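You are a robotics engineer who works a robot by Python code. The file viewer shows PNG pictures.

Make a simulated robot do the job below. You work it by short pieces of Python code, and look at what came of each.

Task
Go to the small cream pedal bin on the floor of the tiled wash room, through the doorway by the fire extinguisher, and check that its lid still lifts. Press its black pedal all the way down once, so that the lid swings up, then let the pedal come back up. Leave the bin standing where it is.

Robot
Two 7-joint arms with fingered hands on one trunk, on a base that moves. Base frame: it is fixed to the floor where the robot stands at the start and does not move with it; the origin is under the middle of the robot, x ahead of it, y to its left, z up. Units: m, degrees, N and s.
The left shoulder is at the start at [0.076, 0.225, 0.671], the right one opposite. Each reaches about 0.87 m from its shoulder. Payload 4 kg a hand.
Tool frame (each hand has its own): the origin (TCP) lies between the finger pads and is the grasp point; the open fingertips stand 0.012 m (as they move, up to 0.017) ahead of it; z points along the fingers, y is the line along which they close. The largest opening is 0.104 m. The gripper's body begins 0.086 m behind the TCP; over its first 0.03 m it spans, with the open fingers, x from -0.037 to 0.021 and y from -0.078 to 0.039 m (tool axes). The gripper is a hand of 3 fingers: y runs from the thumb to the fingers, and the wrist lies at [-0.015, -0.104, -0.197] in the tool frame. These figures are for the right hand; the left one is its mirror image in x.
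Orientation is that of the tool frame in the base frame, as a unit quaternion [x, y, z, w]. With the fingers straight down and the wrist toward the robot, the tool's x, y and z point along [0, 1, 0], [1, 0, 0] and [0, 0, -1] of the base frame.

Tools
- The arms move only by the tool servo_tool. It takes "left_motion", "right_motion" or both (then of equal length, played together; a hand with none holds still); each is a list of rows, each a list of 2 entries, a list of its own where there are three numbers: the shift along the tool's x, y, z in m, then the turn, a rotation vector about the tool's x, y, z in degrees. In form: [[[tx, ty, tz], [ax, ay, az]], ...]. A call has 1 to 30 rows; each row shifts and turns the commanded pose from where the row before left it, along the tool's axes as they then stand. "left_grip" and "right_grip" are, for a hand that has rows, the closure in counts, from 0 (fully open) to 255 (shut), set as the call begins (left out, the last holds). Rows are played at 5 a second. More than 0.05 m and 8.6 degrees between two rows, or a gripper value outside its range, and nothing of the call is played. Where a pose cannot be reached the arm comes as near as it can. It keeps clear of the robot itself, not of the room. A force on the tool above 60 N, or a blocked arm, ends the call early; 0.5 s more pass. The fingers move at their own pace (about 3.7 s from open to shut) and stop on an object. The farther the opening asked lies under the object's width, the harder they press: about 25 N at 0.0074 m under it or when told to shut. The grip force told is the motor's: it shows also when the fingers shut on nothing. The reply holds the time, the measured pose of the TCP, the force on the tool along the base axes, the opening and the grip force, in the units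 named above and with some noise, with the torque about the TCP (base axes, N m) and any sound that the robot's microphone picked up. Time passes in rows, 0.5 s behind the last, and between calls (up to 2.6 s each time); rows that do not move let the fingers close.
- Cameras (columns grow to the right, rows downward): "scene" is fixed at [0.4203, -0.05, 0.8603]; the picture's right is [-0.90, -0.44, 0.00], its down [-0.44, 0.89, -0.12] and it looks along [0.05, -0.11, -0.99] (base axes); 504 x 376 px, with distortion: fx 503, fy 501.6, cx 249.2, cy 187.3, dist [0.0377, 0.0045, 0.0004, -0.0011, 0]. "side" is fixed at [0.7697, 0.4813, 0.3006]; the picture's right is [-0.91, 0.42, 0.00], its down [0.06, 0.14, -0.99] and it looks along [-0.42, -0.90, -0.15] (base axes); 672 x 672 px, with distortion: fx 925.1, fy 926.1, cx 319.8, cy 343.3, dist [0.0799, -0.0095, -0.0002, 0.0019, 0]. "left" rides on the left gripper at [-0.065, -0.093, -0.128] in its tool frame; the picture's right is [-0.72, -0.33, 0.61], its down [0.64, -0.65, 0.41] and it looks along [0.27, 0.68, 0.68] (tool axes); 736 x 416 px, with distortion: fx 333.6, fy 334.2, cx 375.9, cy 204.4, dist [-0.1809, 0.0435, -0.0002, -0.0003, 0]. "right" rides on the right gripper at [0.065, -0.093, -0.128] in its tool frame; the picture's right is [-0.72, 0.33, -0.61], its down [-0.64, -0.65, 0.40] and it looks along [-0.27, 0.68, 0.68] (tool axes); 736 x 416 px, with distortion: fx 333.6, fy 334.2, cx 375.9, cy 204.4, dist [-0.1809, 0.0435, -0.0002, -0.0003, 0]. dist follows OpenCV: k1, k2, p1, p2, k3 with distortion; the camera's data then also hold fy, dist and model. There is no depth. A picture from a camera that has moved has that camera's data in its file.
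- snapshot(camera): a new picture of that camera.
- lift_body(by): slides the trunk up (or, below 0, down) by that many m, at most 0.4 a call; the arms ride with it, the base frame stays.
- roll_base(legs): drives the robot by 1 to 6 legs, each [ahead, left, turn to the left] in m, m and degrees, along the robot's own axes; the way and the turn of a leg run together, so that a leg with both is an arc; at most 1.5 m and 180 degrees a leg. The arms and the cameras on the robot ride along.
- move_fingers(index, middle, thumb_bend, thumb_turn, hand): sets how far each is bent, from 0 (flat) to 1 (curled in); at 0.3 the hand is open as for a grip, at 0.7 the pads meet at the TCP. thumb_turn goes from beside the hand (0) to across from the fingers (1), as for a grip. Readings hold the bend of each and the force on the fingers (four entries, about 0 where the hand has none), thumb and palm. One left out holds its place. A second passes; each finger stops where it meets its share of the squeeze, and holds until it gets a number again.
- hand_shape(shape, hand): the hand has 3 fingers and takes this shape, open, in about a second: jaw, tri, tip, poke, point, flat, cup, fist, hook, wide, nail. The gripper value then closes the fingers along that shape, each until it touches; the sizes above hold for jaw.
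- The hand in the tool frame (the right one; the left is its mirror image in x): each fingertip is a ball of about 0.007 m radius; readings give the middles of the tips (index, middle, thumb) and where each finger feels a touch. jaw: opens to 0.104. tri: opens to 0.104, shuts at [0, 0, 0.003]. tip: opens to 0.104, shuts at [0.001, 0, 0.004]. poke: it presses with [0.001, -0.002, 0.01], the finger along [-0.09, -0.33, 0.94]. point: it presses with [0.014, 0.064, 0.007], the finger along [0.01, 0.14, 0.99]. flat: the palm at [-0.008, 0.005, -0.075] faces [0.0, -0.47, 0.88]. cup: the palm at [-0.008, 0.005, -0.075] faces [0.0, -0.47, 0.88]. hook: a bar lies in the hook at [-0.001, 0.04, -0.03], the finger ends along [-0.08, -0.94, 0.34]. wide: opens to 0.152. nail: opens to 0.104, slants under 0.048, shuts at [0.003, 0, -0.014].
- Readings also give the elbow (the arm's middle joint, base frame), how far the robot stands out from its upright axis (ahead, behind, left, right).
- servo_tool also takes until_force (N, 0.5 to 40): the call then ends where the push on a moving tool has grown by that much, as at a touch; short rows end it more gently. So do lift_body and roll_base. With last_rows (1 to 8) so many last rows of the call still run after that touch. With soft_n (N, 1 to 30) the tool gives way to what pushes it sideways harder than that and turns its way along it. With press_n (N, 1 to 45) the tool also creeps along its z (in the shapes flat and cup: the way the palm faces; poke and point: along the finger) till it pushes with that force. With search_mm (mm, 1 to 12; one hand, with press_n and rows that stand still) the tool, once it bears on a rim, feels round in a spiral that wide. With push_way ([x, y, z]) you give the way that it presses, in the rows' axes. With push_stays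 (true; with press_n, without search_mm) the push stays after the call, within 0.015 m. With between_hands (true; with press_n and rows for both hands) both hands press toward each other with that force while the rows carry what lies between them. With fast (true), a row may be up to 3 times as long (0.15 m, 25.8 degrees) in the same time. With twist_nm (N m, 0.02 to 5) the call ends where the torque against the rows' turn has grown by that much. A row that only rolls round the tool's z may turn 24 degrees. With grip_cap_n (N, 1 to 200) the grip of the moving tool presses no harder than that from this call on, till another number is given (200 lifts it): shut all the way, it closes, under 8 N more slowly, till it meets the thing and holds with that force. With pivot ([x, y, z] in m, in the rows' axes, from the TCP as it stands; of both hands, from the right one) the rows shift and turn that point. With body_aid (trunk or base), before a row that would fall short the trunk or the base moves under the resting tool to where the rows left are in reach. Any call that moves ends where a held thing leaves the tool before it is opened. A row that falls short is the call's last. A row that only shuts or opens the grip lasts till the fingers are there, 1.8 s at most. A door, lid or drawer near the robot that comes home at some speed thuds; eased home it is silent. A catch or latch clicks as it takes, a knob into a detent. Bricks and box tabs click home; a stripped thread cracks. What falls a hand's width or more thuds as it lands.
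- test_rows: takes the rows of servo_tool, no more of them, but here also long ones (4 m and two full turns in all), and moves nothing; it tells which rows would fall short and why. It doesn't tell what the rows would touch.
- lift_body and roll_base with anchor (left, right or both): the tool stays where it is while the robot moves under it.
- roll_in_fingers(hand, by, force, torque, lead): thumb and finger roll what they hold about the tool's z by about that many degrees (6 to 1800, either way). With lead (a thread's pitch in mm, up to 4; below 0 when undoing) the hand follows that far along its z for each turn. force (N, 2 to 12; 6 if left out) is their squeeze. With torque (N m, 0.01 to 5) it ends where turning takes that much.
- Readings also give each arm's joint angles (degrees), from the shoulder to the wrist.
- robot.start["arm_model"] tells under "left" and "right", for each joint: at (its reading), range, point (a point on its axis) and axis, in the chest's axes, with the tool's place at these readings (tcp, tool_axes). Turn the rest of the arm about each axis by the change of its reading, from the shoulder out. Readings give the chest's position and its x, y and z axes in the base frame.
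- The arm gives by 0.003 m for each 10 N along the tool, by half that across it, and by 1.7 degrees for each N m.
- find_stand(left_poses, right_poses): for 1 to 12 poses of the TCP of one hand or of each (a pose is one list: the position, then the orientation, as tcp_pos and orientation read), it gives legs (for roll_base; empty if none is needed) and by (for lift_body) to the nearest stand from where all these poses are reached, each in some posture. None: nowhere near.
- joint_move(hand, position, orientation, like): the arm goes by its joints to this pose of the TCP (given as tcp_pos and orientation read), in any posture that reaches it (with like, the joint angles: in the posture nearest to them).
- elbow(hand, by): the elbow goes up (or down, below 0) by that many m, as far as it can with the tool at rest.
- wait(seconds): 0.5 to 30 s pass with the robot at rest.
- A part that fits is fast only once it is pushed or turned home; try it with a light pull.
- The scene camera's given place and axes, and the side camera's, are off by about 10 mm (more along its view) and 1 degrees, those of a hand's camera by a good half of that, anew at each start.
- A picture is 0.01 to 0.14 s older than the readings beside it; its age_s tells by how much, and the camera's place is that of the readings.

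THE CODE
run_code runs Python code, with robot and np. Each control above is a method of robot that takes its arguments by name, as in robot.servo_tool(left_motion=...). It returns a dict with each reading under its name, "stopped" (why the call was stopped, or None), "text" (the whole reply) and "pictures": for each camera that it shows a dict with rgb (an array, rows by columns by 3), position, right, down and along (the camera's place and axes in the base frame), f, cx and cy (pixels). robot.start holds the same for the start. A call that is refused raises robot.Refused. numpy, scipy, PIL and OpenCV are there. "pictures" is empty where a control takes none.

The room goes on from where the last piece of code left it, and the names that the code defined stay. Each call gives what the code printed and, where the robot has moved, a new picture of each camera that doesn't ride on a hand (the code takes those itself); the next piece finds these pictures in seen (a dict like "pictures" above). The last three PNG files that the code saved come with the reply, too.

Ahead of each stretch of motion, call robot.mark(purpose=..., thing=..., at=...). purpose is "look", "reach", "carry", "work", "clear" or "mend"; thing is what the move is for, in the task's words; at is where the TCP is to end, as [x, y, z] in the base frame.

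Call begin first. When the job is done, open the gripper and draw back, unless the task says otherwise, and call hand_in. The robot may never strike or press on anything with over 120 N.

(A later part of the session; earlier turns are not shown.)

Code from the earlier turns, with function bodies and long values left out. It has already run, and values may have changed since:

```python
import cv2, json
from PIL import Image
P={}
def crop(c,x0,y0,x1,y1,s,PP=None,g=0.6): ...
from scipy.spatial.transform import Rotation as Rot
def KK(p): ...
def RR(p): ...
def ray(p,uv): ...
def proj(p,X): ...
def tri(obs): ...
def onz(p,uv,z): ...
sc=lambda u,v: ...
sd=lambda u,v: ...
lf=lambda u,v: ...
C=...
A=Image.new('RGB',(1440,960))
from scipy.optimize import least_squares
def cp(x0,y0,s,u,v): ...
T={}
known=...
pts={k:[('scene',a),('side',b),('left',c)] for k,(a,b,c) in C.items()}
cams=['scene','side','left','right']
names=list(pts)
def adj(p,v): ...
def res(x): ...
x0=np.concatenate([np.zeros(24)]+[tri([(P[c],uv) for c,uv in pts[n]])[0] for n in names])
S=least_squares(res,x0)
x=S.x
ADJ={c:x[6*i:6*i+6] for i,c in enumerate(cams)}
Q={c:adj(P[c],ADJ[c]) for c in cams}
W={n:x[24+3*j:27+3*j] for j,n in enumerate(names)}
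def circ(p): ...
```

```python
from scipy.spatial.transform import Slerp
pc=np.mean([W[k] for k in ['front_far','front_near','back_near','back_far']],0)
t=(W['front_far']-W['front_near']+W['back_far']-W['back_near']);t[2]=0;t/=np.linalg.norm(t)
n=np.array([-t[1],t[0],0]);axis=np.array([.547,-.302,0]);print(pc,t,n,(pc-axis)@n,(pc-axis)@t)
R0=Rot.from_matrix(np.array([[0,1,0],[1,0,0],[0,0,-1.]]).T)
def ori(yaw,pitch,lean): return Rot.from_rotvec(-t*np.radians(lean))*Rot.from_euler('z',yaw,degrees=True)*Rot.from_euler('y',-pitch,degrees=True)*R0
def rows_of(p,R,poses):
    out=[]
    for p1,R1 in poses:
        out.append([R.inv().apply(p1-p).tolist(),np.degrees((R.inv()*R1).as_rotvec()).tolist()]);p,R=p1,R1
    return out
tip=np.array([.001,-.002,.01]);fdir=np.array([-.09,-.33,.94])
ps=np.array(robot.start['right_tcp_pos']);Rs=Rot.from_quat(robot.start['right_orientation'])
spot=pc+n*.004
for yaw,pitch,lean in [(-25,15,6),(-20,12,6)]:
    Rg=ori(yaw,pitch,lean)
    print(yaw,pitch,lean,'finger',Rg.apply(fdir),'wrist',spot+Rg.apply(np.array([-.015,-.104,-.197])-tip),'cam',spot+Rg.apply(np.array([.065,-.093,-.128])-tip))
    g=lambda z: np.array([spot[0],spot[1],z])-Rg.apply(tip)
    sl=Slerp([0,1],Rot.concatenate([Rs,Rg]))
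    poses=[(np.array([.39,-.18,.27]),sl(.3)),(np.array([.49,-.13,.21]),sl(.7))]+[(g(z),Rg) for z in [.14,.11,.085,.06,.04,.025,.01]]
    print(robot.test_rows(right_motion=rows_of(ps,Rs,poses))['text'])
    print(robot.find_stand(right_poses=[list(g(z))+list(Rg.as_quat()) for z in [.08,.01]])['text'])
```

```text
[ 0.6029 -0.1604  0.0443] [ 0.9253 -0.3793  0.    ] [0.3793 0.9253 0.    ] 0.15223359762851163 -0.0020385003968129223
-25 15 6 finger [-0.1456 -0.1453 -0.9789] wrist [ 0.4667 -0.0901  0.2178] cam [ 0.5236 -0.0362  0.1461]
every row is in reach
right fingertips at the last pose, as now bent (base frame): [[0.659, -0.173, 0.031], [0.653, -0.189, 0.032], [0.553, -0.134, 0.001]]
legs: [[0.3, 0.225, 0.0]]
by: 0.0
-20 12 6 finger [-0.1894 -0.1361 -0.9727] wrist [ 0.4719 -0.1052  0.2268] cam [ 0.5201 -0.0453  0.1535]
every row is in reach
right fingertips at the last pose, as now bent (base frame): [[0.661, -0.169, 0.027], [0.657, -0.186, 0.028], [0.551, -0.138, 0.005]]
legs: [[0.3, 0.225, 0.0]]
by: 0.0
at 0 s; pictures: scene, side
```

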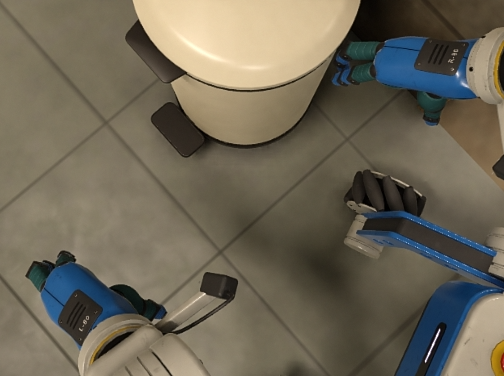

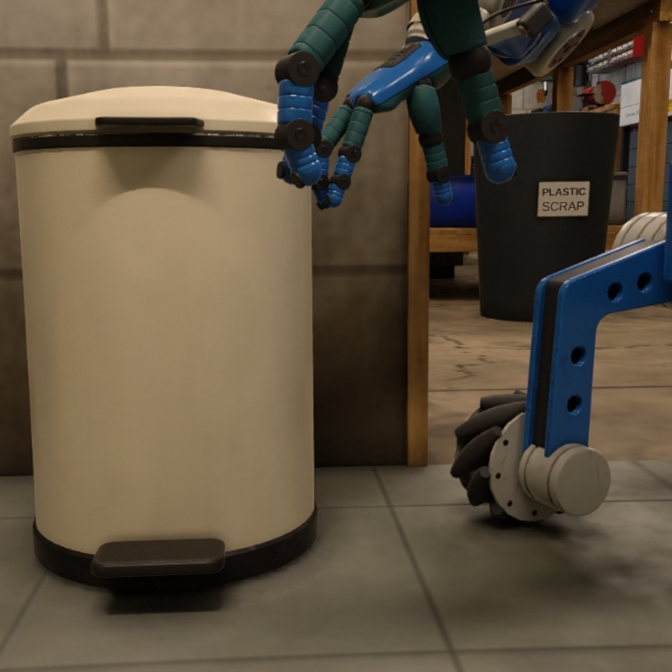

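```python
for uv in [(408,465),(428,465),(320,467),(30,474)]: print(uv,onz(Q['side'],uv,0))
for uv in [(1060,100),(1225,268),(1320,375),(1510,570)]: print(uv,onz(Q['scene'],cp(0,0,3,*uv),0))
r=robot.test_rows(right_motion=rows_of(ps,Rs,poses[:2]));print({k:v for k,v in r.items() if k!='pictures'})
AM=robot.start['arm_model']
chest=np.array(robot.start['chest position']);CA=np.array(robot.start['chest axes']).T
def fk(h,q,ch=chest):
    m=AM[h];R=np.eye(3);p=np.zeros(3);pp=[];ax=[]
    for i in range(7):
        a=np.array(m['axis'][i]);a/=np.linalg.norm(a);o=np.array(m['point'][i])
        pp.append(R@o+p);ax.append(R@a)
        Ri=Rot.from_rotvec(a*np.radians(q[i]-m['at'][i])).as_matrix()
        p=R@(o-Ri@o)+p;R=R@Ri
    return CA@(R@m['tcp']+p)+ch,Rot.from_matrix(CA@R@np.array(m['tool_axes']).T),np.array(pp)@CA.T+ch,np.array(ax)@CA.T
def ik(h,q,p,R,ch=chest,el=None):
    q=np.array(q,float);lo,hi=np.array(AM[h]['range']).T
    for it in range(200 if el is not None else 60):
        pt,Rt,pp,ax=fk(h,q,ch)
        e=np.r_[p-pt,.3*(R*Rt.inv()).as_rotvec()]
        J=np.vstack([np.cross(ax,pt-pp).T,.3*ax.T]);Ji=J.T@np.linalg.inv(J@J.T+1e-5*np.eye(6))
        dq=Ji@e
        if el is not None and it<180:
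            Je=np.cross(ax,pp[3]-pp).T;Je[:,3:]=0
            dq+=(np.eye(7)-Ji@J)@Je.T@(el-pp[3])*5
        dq=np.degrees(dq);dq*=min(1,5/max(1e-9,np.abs(dq).max()));q=np.clip(q+dq,lo,hi)
    return q,np.linalg.norm(e)
q0=np.array(robot.start['right_joint angles']);print(fk('right',q0)[0],fk('right',q0)[2][3])
Rg=ori(-25,15,6);sl=Slerp([0,1],Rot.concatenate([Rs,Rg]))
def bez(c,s):
    c=[np.array(x,float) for x in c]
    while len(c)>1: c=[a+(b-a)*s for a,b in zip(c,c[1:])]
    return c[0]
for ctrl in [[ps,[.35,-.15,.25],[.5,-.09,.2],g(.1)],[ps,[.37,-.2,.15],[.45,-.09,.13],g(.08)]]:
    q=q0.copy();print()
    for s in np.linspace(0,1,11):
        p=bez(ctrl,s);q,e=ik('right',q,p,sl(s));pp=fk('right',q)[2]
        print(round(s,1),p,'el',pp[3],'wr',pp[5],q.round(0),round(e,4))
Image.fromarray((255*(P['side']['rgb'][0:340,336:672]/255)**.6).astype(np.uint8)).resize((1008,1020),Image.BICUBIC).save('a.png')
```

```text
(408, 465) [ 0.247  -0.4031  0.    ]
(428, 465) [ 0.2266 -0.393   0.    ]
(320, 467) [ 0.3405 -0.4409  0.    ]
(30, 474) [ 0.6401 -0.5655  0.    ]
(1060, 100) [ 0.4124 -0.4648  0.    ]
(1225, 268) [ 0.2804 -0.4158  0.    ]
(1320, 375) [ 0.2032 -0.3823  0.    ]
(1510, 570) [ 0.0576 -0.3266  0.    ]
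{'stopped': None, 'text': 'every row is in reach\nright fingertips at the last pose, as now bent (base frame): [[0.548, -0.137, 0.213], [0.545, -0.154, 0.214], [0.434, -0.117, 0.198]]', 'every row is in reach': '', 'right fingertips at the last pose, as now bent (base frame)': [[0.548, -0.137, 0.213], [0.545, -0.154, 0.214], [0.434, -0.117, 0.198]]}
[ 0.3496 -0.2689  0.3042] [ 0.0068 -0.4991  0.5141]

0.0 [ 0.3492 -0.2687  0.3053] el [ 0.0073 -0.4994  0.5145] wr [ 0.2453 -0.2837  0.5029] [-21.  61. -16. 144.  17. -67.  51.] 0.0
0.1 [ 0.3537 -0.2349  0.2888] el [ 0.0182 -0.47    0.4687] wr [ 0.2446 -0.2423  0.484 ] [-16.  52. -25. 143.   6. -74.  53.] 0.0
0.2 [ 0.366  -0.2051  0.2724] el [ 0.0333 -0.4379  0.4326] wr [ 0.2521 -0.2047  0.465 ] [-11.  45. -33. 139.  -4. -78.  54.] 0.0
0.3 [ 0.3849 -0.1795  0.2557] el [ 0.0513 -0.4067  0.4063] wr [ 0.2665 -0.1712  0.4454] [ -8.  38. -37. 134. -11. -80.  55.] 0.0
0.4 [ 0.4093 -0.1588  0.2386] el [ 0.0715 -0.3781  0.3882] wr [ 0.2868 -0.1423  0.4252] [ -4.  32. -40. 127. -16. -81.  57.] 0.0
0.5 [ 0.4379 -0.1431  0.2207] el [ 0.0931 -0.3524  0.3766] wr [ 0.3118 -0.1185  0.4039] [  0.  27. -42. 119. -20. -80.  59.] 0.0
0.6 [ 0.4696 -0.133   0.2017] el [ 0.1157 -0.3298  0.3702] wr [ 0.3403 -0.1001  0.3814] [  4.  23. -42. 110. -23. -79.  62.] 0.0
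0.7 [ 0.5032 -0.1289  0.1815] el [ 0.139  -0.3097  0.368 ] wr [ 0.3711 -0.0877  0.3574] [  8.  19. -42. 101. -25. -76.  65.] 0.0
0.8 [ 0.5375 -0.1311  0.1597] el [ 0.163  -0.2917  0.3695] wr [ 0.4032 -0.0815  0.3316] [ 12.  16. -41.  90. -28. -72.  69.] 0.0
0.9 [ 0.5714 -0.1401  0.136 ] el [ 0.1881 -0.275   0.3745] wr [ 0.4353 -0.0821  0.3038] [ 16.  13. -40.  79. -30. -67.  74.] 0.0
1.0 [ 0.6038 -0.1563  0.1102] el [ 0.2152 -0.2579  0.3835] wr [ 0.4662 -0.0899  0.2737] [ 21.  11. -40.  65. -32. -62.  80.] 0.0

0.0 [ 0.3492 -0.2687  0.3053] el [ 0.0073 -0.4994  0.5145] wr [ 0.2453 -0.2837  0.5029] [-21.  61. -16. 144.  17. -67.  51.] 0.0
0.1 [ 0.3572 -0.2471  0.2626] el [ 0.0087 -0.4686  0.4696] wr [ 0.2481 -0.2545  0.4578] [-18.  52. -25. 138.   5. -68.  52.] 0.0
0.2 [ 0.3689 -0.2243  0.2271] el [ 0.014  -0.4361  0.4346] wr [ 0.2549 -0.2239  0.4197] [-15.  44. -31. 132.  -5. -68.  54.] 0.0
0.3 [ 0.3843 -0.2016  0.1979] el [ 0.0239 -0.4039  0.4076] wr [ 0.2659 -0.1932  0.3875] [-12.  37. -36. 125. -13. -68.  56.] 0.0
0.4 [ 0.4035 -0.1804  0.174 ] el [ 0.0384 -0.373   0.3872] wr [ 0.2811 -0.1639  0.3605] [-10.  31. -38. 118. -20. -68.  58.] 0.0
0.5 [ 0.4266 -0.1619  0.1544] el [ 0.057  -0.3441  0.3726] wr [ 0.3005 -0.1372  0.3377] [ -6.  25. -40. 110. -25. -67.  61.] 0.0
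0.6 [ 0.4537 -0.1474  0.1384] el [ 0.0796 -0.3178  0.3633] wr [ 0.3245 -0.1145  0.318 ] [ -2.  20. -40. 102. -29. -67.  64.] 0.0
0.7 [ 0.4849 -0.1384  0.1249] el [ 0.106  -0.2945  0.359 ] wr [ 0.3529 -0.0971  0.3008] [  2.  16. -40.  93. -32. -66.  67.] 0.0
0.8 [ 0.5202 -0.1359  0.113 ] el [ 0.1361 -0.2741  0.3597] wr [ 0.3859 -0.0863  0.2849] [  7.  12. -39.  84. -34. -64.  71.] 0.0
0.9 [ 0.5598 -0.1415  0.1017] el [ 0.1706 -0.2564  0.3661] wr [ 0.4236 -0.0834  0.2695] [ 13.  10. -37.  73. -36. -61.  75.] 0.0
1.0 [ 0.6038 -0.1563  0.0902] el [ 0.2112 -0.2392  0.3802] wr [ 0.4662 -0.0899  0.2537] [ 21.   7. -35.  59. -38. -57.  81.] 0.0
at 0 s; pictures: scene, side, a.png
```

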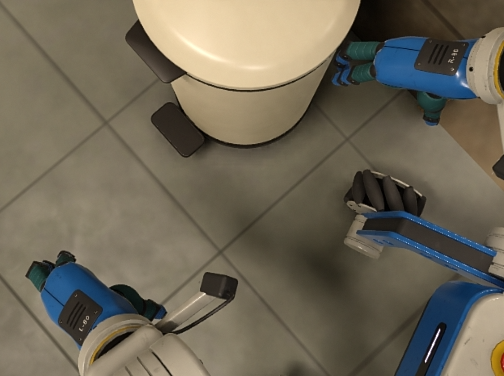

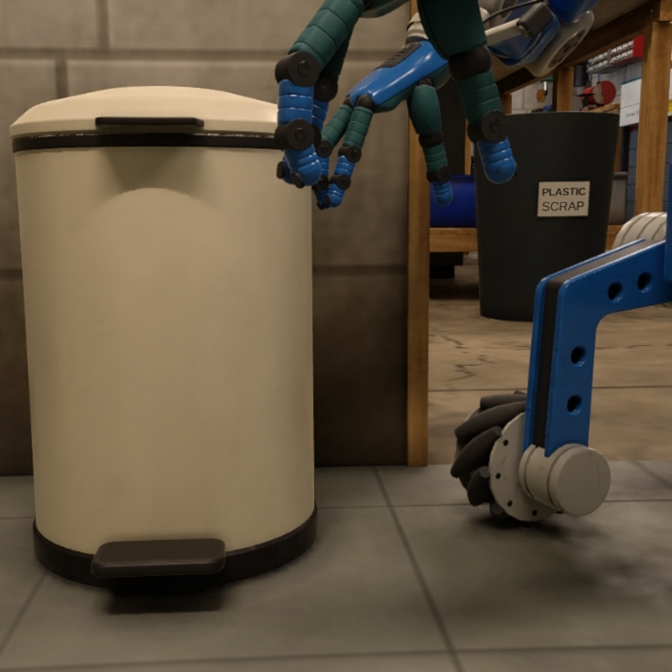

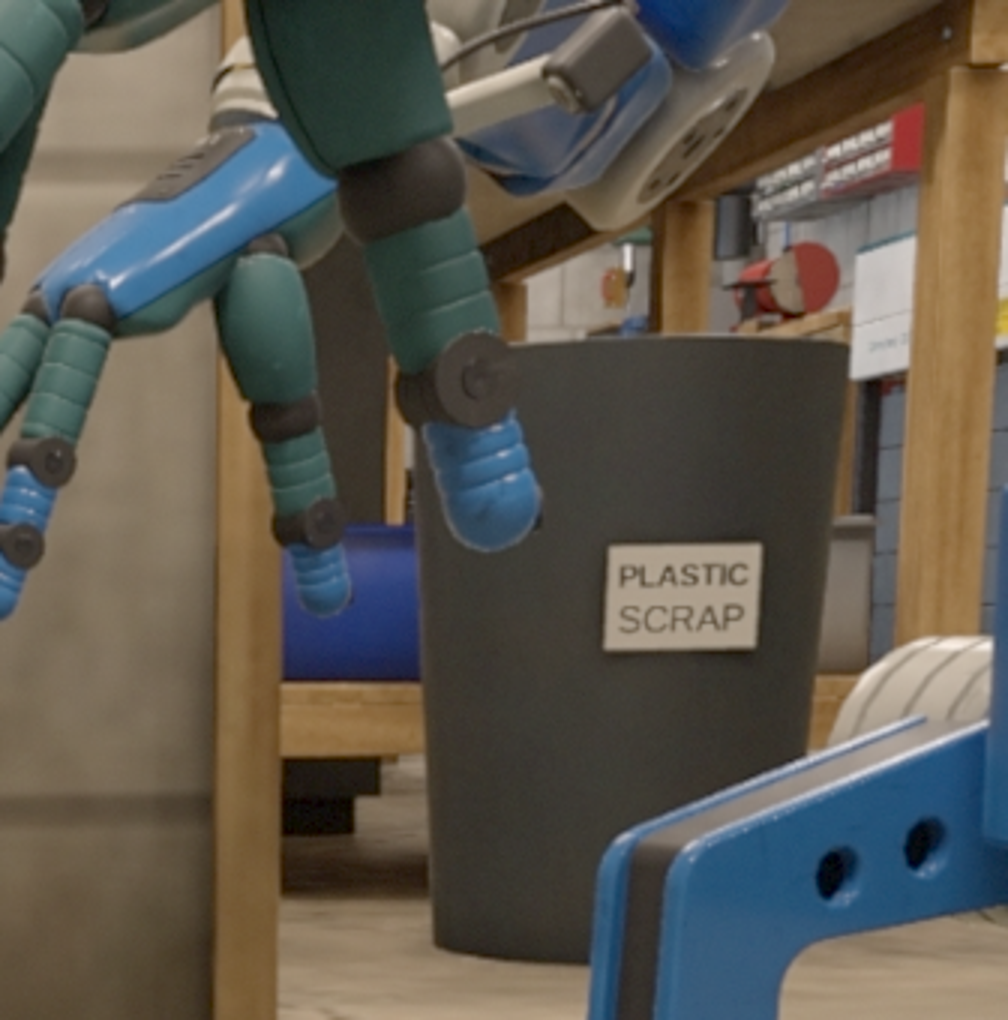

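```python
ctrl=[ps,[.355,-.175,.18],[.46,-.07,.16],g(.115)]
def brief(r):
    print({k:r.get(k) for k in ['stopped','time_s','right_tcp_pos','right_orientation','right_ft_force','right_elbow','right_joint angles','right_fingertips','right_finger forces','right_bend','chest position','trunk travel left (down, up)']})
def pose(r): return np.array(r['right_tcp_pos']),Rot.from_quat(r['right_orientation'])
robot.mark(purpose='reach',thing='black pedal of the bin',at=g(.055).tolist())
r=robot.hand_shape(shape='poke',hand='right');brief(r)
ss=[.04,.1,.17,.24,.30,.34]
r=robot.servo_tool(right_motion=rows_of(ps,Rs,[(bez(ctrl,s),sl(s)) for s in ss]));brief(r)
print(bez(ctrl,.34))
q=np.array(r['right_joint angles'])
for s in np.linspace(.4,1,7):
    p=bez(ctrl,s);q,e=ik('right',q,p,sl(s));pp=fk('right',q)[2]
    print(round(s,1),p,'el',pp[3],np.linalg.norm(pp[3][:2]-[.227,-.393]).round(3),q.round(0))
```

```text
{'stopped': None, 'time_s': 1.6, 'right_tcp_pos': [0.3493, -0.2688, 0.3052], 'right_orientation': [0.707, 0.707, 0.0, -0.002], 'right_ft_force': [-0.1, 0.0, -0.1], 'right_elbow': [0.0082, -0.4982, 0.5144], 'right_joint angles': [-20.6, 60.9, -16.2, 143.6, 16.9, -66.5, 51.3], 'right_fingertips': [[0.0014, 0.0069, 0.0055], [-0.0093, -0.0033, -0.0418], [0.0108, 0.0035, -0.0377]], 'right_finger forces': [0.0, 0.0, 0.0, 0.0, 0.1, 0.1], 'right_bend': [0.67, 0.9, 1.0, 0.93], 'chest position': [0.0015, -0.0012, 0.6716], 'trunk travel left (down, up)': [-0.086, 0.854]}
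{'stopped': None, 'time_s': 3.3, 'right_tcp_pos': [0.3869, -0.1772, 0.2072], 'right_orientation': [0.755, 0.654, 0.008, 0.049], 'right_ft_force': [-0.1, -0.1, -0.3], 'right_elbow': [0.0317, -0.3848, 0.3907], 'right_joint angles': [-10.7, 33.0, -38.0, 125.6, -17.1, -72.6, 55.7], 'right_fingertips': [[0.0016, 0.0013, 0.0031], [-0.0099, -0.0035, -0.0477], [0.006, -0.003, -0.0408]], 'right_finger forces': [0.0, 0.0, 0.0, 0.1, 0.0, 0.0], 'right_bend': [0.71, 0.93, 1.0, 1.0], 'chest position': [0.0015, -0.0008, 0.6716], 'trunk travel left (down, up)': [-0.086, 0.854]}
[ 0.3871 -0.1772  0.2093]
0.4 [ 0.3999 -0.1638  0.1978] el [ 0.0422 -0.3663  0.3835] 0.187 [ -9.  29. -39. 122. -20. -73.  57.]
0.5 [ 0.4247 -0.145   0.1813] el [ 0.0625 -0.3383  0.3702] 0.173 [ -5.  24. -41. 114. -25. -73.  59.]
0.6 [ 0.4537 -0.1316  0.1675] el [ 0.086  -0.3137  0.3623] 0.162 [ -1.  19. -41. 107. -28. -72.  62.]
0.7 [ 0.4865 -0.1248  0.1558] el [ 0.1122 -0.2929  0.3594] 0.152 [  3.  16. -41.  98. -31. -71.  65.]
0.8 [ 0.5226 -0.1259  0.1453] el [ 0.1405 -0.2762  0.361 ] 0.145 [  8.  13. -39.  90. -32. -69.  68.]
0.9 [ 0.5619 -0.136   0.1353] el [ 0.1711 -0.2634  0.3671] 0.141 [ 13.  11. -37.  80. -33. -66.  71.]
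1.0 [ 0.6038 -0.1563  0.1252] el [ 0.2046 -0.2536  0.3783] 0.141 [ 19.  10. -35.  69. -34. -62.  75.]
at 3 s; pictures: scene, side
```

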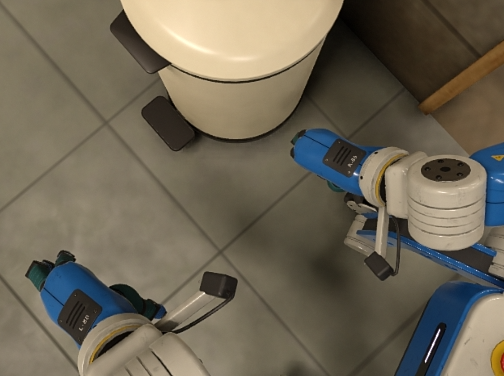

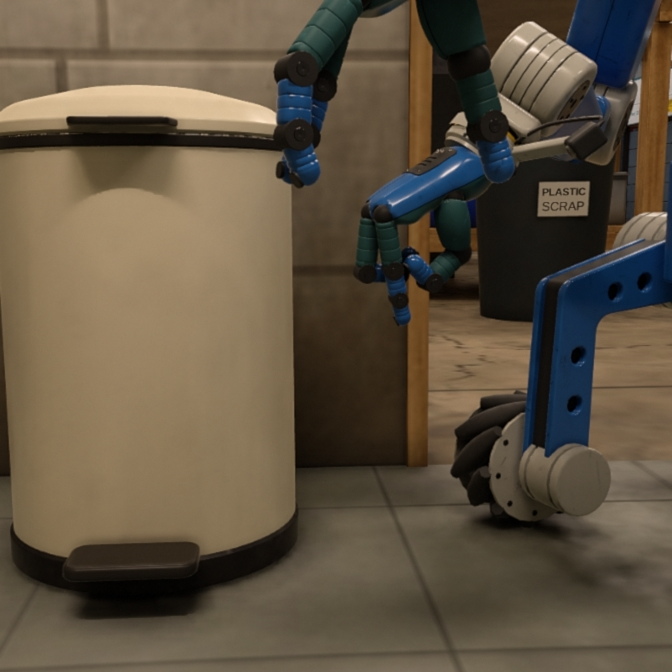

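```python
print(r['text'])
def snaps(cs=cams):
    out={}
    for c in cs:
        p=robot.snapshot(camera=c)['pictures'][c]
        if c in('scene','side'): out[c]=adj(p,ADJ[c])
        else:
            D=RR(p)@RR(P[c]).T;out[c]=adj(p,np.r_[D@ADJ[c][:3],D@ADJ[c][3:]])
    return out
Q1=snaps()
crop('scene',100,0,220,160,7,Q1).save('a.png')
crop('side',0,490,310,630,4,Q1).save('b.png')
A=Image.new('RGB',(1472,1664));A.paste(crop('left',0,0,736,416,2,Q1),(0,0));A.paste(crop('right',0,0,736,416,2,Q1),(0,832));A.save('c.png')
```

```text
time_s: 3.3
left_tcp_pos: [0.5285, 0.065, 0.3167]
left_orientation: [0.706, 0.708, 0.0, -0.001]
left_ft_force: [-0.8, 0.7, -0.2]
left_wrist_torque: [-0.01, 0.0, 0.02]
left_gripper_width: 0.1038
left_finger_force: 0.0
left_shape: jaw
left_bend: [0.3, 0.3, 0.3, 0.97]
left_finger forces: [0.0, 0.0, 0.0, 0.1, 0.0, 0.0]
left_fingertips: [[-0.006, 0.0581, 0.0032], [0.0108, 0.0591, 0.0035], [0.0, -0.0594, 0.0022]]
left_joint angles: [17.0, 9.2, -27.2, 112.0, -3.8, -90.7, 32.9]
left_elbow: [0.1949, 0.2562, 0.376]
right_tcp_pos: [0.3869, -0.1772, 0.2072]
right_orientation: [0.755, 0.654, 0.008, 0.049]
right_ft_force: [-0.1, -0.1, -0.3]
right_wrist_torque: [0.03, 0.01, 0.0]
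right_gripper_width: 0.0001
right_finger_force: 0.1
right_shape: poke
right_bend: [0.71, 0.93, 1.0, 1.0]
right_finger forces: [0.0, 0.0, 0.0, 0.1, 0.0, 0.0]
right_fingertips: [[0.0016, 0.0013, 0.0031], [-0.0099, -0.0035, -0.0477], [0.006, -0.003, -0.0408]]
right_joint angles: [-10.7, 33.0, -38.0, 125.6, -17.1, -72.6, 55.7]
right_elbow: [0.0317, -0.3848, 0.3907]
right joints allow a turn about the tool's z of: [40.0, -330.0]
trunk travel left (down, up): [-0.086, 0.854]
robot x, y, heading: [0.0015, 0.0001, 0.2]
stands out: [0.604, 0.345, 0.322, 0.46]
chest position: [0.0015, -0.0008, 0.6716]
chest axes: [[1.0, 0.0, -0.0015], [0.0, 1.0, 0.0006], [0.0015, -0.0006, 1.0]]
at 3 s; pictures: a.png, b.png, c.png
```

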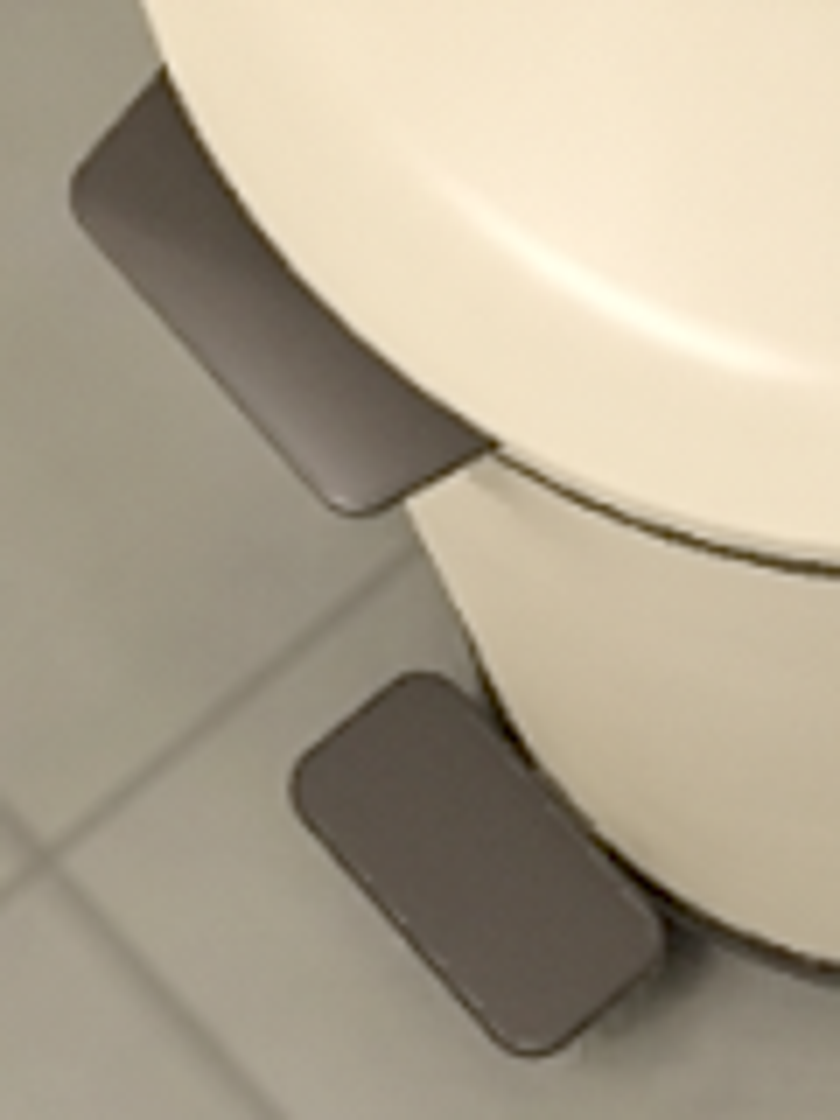

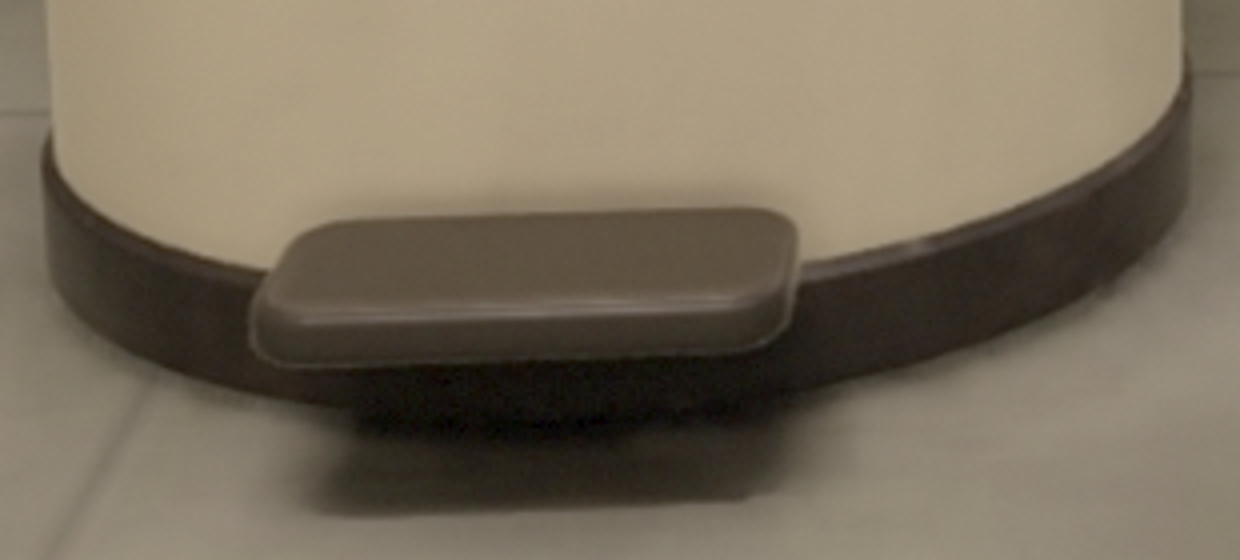

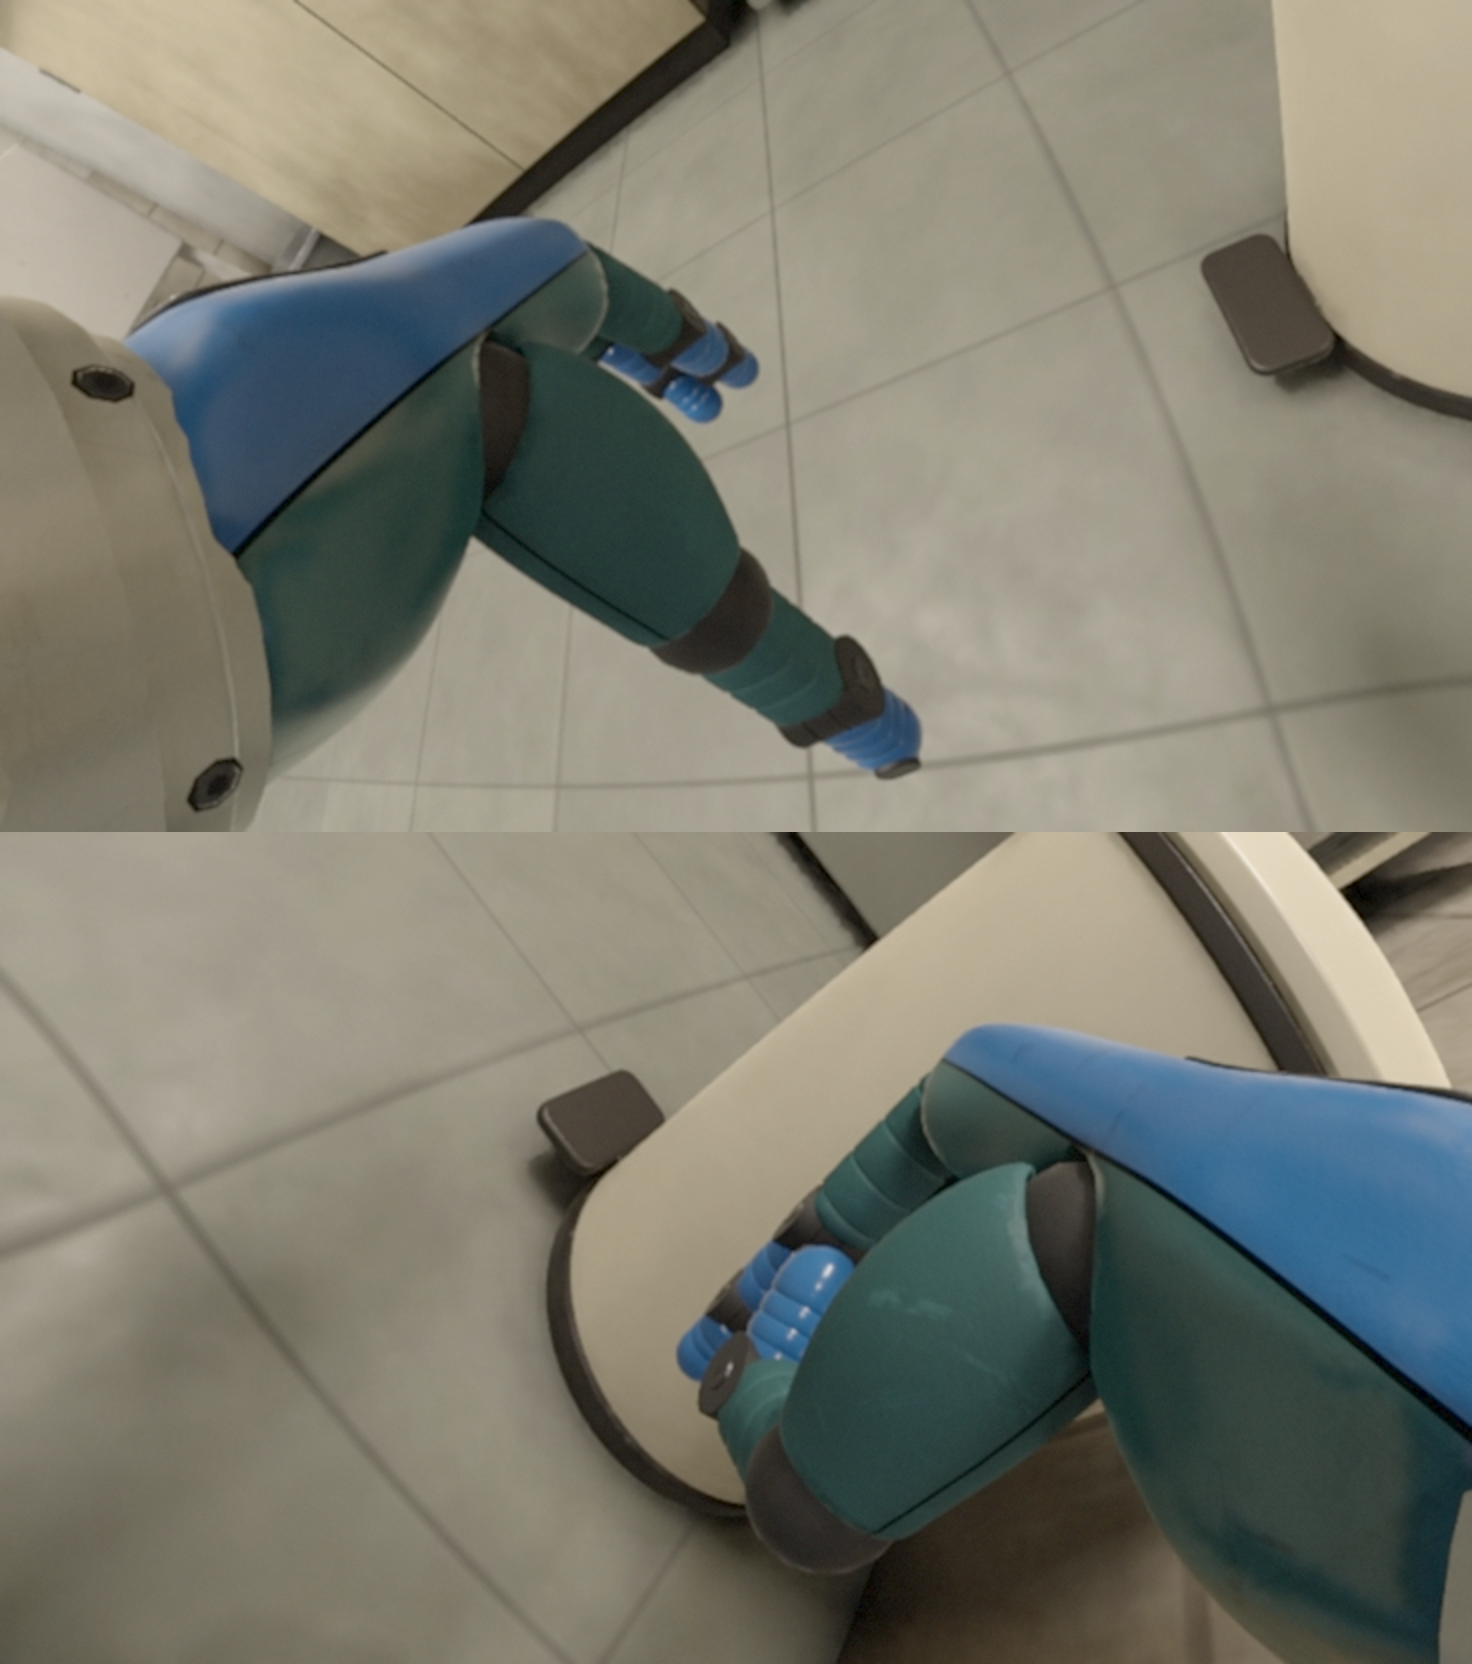

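```python
sc1=lambda u,v:cp(100,0,7,u,v); sd1=lambda u,v:cp(0,490,4,u,v)
C1={'front_far':(sc1(271,778),sd1(238,316)),'front_near':(sc1(527,1079),sd1(788,297)),'back_near':(sc1(685,943),sd1(800,204)),'back_far':(sc1(428,649),sd1(297,221))}
W1={k:tri([(Q1['scene'],a),(Q1['side'],b)]) for k,(a,b) in C1.items()}
for k in W1: print(k,W1[k],W1[k][0]-W[k])
pc1=np.mean([v[0] for v in W1.values()],0);print(pc1,pc1-pc)
print(proj(Q1['left'],pc1)*2,proj(Q1['right'],pc1)*2+[0,832])
axis1=axis+(pc1-pc)*[1,1,0]
spot=pc1+n*.004
tipc=np.array([.0016,.0013,.0031])
Rg=ori(-25,17,5)
g=lambda z: np.array([spot[0],spot[1],z+.007])-Rg.apply(tipc)
p1,R1=bez(ctrl,.34),sl(.34)
ctrl2=[p1,[.44,-.115,.17],[.55,-.10,.14],g(.115)];sl2=Slerp([0,1],Rot.concatenate([R1,Rg]))
box=np.array([[x,y,z] for x in(-.03,.023) for y in(-.055,0,.041) for z in(-.129,-.03)]+[[-.037,y,-.1] for y in (-.078,0,.039)])
q=np.array(r['right_joint angles'])
for s in np.linspace(0,1,11):
    p=bez(ctrl2,s);q,e=ik('right',q,p,sl2(s));pp=fk('right',q)[2]
    B=sl2(s).apply(box)+p
    print(round(s,1),p,'gap',(np.linalg.norm((B-axis1)[:,:2],axis=1).min()-.123).round(3),'el',np.linalg.norm(pp[3][:2]-[.227,-.393]).round(3),'wr',pp[5],np.linalg.norm((pp[5]-axis1)[:2]).round(3),q.round(0))
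for z in [.06,.01]:
    ch=chest-[0,0,.055];q,e=ik('right',q,g(z),Rg,ch);print(z,q.round(0),e,fk('right',q,ch)[2][3])
print(robot.test_rows(right_motion=rows_of(p1,R1,[(bez(ctrl2,s),sl2(s)) for s in np.linspace(.1,1,10)]))['text'])
```

```text
front_far (array([ 0.6752, -0.1586,  0.0447]), [0.0002, 0.0002]) [ 0.0194 -0.0029  0.    ]
front_near (array([ 0.5869, -0.1214,  0.0451]), [0.0, 0.0]) [ 0.0192 -0.0017  0.0001]
back_near (array([ 0.5694, -0.168 ,  0.0435]), [0.0005, 0.0005]) [ 0.0185 -0.0027 -0.0005]
back_far (array([ 0.6569, -0.2038,  0.0434]), [0.0001, 0.0001]) [ 0.0199 -0.0031 -0.    ]
[ 0.6221 -0.163   0.0442] [ 0.0192 -0.0026 -0.0001]
[[1263.6829  295.7777]] [[ 607.514  1116.0945]]
0.0 [ 0.3871 -0.1772  0.2093] gap 0.05 el 0.195 wr [ 0.2671 -0.1656  0.3977] 0.33 [-11.  33. -38. 126. -17. -73.  56.]
0.1 [ 0.4046 -0.16    0.1978] gap 0.047 el 0.183 wr [ 0.2812 -0.1432  0.3837] 0.328 [ -8.  29. -40. 121. -21. -73.  57.]
0.2 [ 0.4249 -0.1457  0.1869] gap 0.043 el 0.172 wr [ 0.2984 -0.1237  0.3701] 0.323 [ -5.  25. -41. 116. -24. -73.  59.]
0.3 [ 0.4475 -0.1347  0.1766] gap 0.039 el 0.162 wr [ 0.3181 -0.1073  0.3571] 0.317 [ -2.  21. -41. 110. -26. -72.  61.]
0.4 [ 0.4719 -0.127   0.1669] gap 0.034 el 0.153 wr [ 0.3397 -0.0942  0.3445] 0.309 [  1.  18. -41. 104. -28. -71.  63.]
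0.5 [ 0.4973 -0.1227  0.158 ] gap 0.029 el 0.147 wr [ 0.3626 -0.0845  0.3326] 0.3 [  4.  16. -40.  97. -30. -70.  65.]
0.6 [ 0.5233 -0.1221  0.1498] gap 0.025 el 0.143 wr [ 0.3863 -0.0784  0.3213] 0.289 [  8.  14. -39.  91. -31. -68.  67.]
0.7 [ 0.5492 -0.1254  0.1423] gap 0.02 el 0.141 wr [ 0.4102 -0.0762  0.3106] 0.277 [ 11.  12. -38.  84. -32. -66.  70.]
0.8 [ 0.5745 -0.1326  0.1356] gap 0.015 el 0.14 wr [ 0.4337 -0.0779  0.3006] 0.263 [ 15.  11. -37.  78. -34. -64.  72.]
0.9 [ 0.5987 -0.1439  0.1297] gap 0.011 el 0.141 wr [ 0.4562 -0.0837  0.2914] 0.247 [ 18.  10. -36.  71. -35. -62.  75.]
1.0 [ 0.6211 -0.1596  0.1247] gap 0.004 el 0.143 wr [ 0.4771 -0.0938  0.2829] 0.229 [ 21.   9. -35.  65. -36. -59.  78.]
0.06 [ 21.   9. -35.  65. -36. -59.  78.] 2.0811361213133646e-16 [ 0.2151 -0.2509  0.3278]
0.01 [ 25.   6. -37.  49. -41. -52.  88.] 2.9735184490764677e-16 [ 0.2309 -0.2286  0.3345]
every row is in reach
right fingertips at the last pose, as now bent (base frame): [[0.624, -0.158, 0.121], [0.603, -0.156, 0.168], [0.612, -0.144, 0.161]]
at 3 s; pictures: scene, side
```

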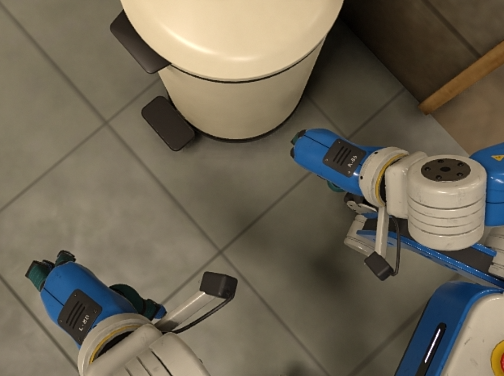

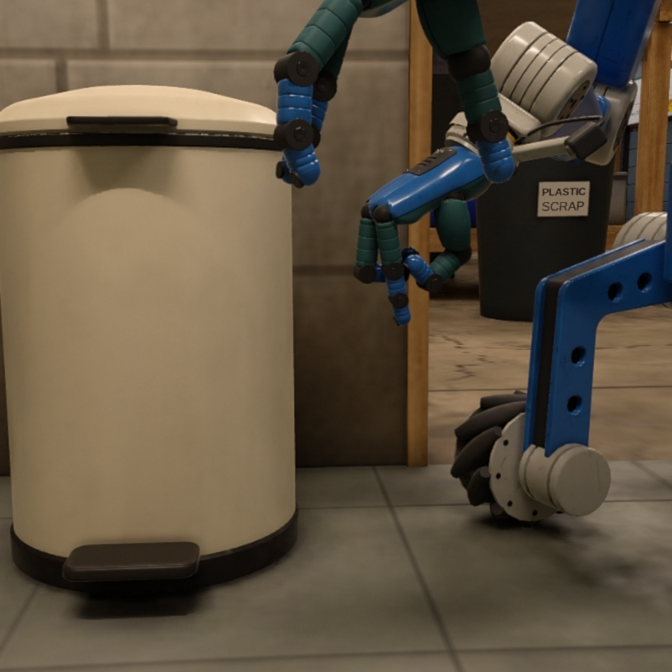

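```python
spot=pc1+n*.007
Rg=ori(-21,17,12)
ctrl2=[p1,[.43,-.115,.17],[.55,-.09,.14],g(.115)];sl2=Slerp([0,1],Rot.concatenate([R1,Rg]))
ss=[.06,.17,.31,.46,.61,.74,.85,.93,.98,1]
poses=[(bez(ctrl2,s),sl2(s)) for s in ss]
gaps=[(np.linalg.norm((R.apply(box)+p-axis1)[:,:2],axis=1).min()-.123).round(3) for p,R in poses];print(gaps,Rg.apply(fdir),g(.115)+Rg.apply([-.015,-.104,-.197]),g(.01)+Rg.apply([.065,-.093,-.128]))
rows=rows_of(p1,R1,poses)
tr=robot.test_rows(right_motion=rows)['text'];print(tr)
if min(gaps)>.009 and tr.startswith('every'):
    robot.mark(purpose='reach',thing='black pedal of the bin',at=g(.055).tolist())
    r=robot.servo_tool(right_motion=rows);brief(r);print(g(.115),Rg.as_quat())
    Q2=snaps()
    crop('scene',80,0,280,200,5,Q2).save('a.png')
    crop('left',500,0,736,260,4,Q2).save('b.png')
    crop('right',0,0,736,416,2,Q2).save('c.png')
```

```text
[np.float64(0.05), np.float64(0.048), np.float64(0.044), np.float64(0.038), np.float64(0.033), np.float64(0.028), np.float64(0.024), np.float64(0.02), np.float64(0.015), np.float64(0.012)] [-0.148  -0.2591 -0.9548] [ 0.483  -0.0836  0.2833] [ 0.5347 -0.0337  0.1001]
every row is in reach
right fingertips at the last pose, as now bent (base frame): [[0.625, -0.155, 0.121], [0.607, -0.15, 0.169], [0.614, -0.138, 0.16]]
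{'stopped': None, 'time_s': 5.7, 'right_tcp_pos': [0.6228, -0.156, 0.1237], 'right_orientation': [0.802, 0.571, -0.003, 0.177], 'right_ft_force': [0.4, 0.1, 0.1], 'right_elbow': [0.2298, -0.252, 0.3938], 'right_joint angles': [25.1, 11.0, -41.3, 62.4, -31.9, -62.2, 74.6], 'right_fingertips': [[0.0016, 0.0013, 0.0031], [-0.0099, -0.0035, -0.0477], [0.006, -0.003, -0.0408]], 'right_finger forces': [0.1, 0.1, 0.0, 0.1, 0.0, 0.0], 'right_bend': [0.71, 0.93, 1.0, 1.0], 'chest position': [0.0021, -0.0, 0.6702], 'trunk travel left (down, up)': [-0.086, 0.854]}
[ 0.6224 -0.1567  0.1249] [ 0.8021  0.57   -0.0032  0.1778]
at 6 s; pictures: scene, side, a.png, b.png, c.png
```

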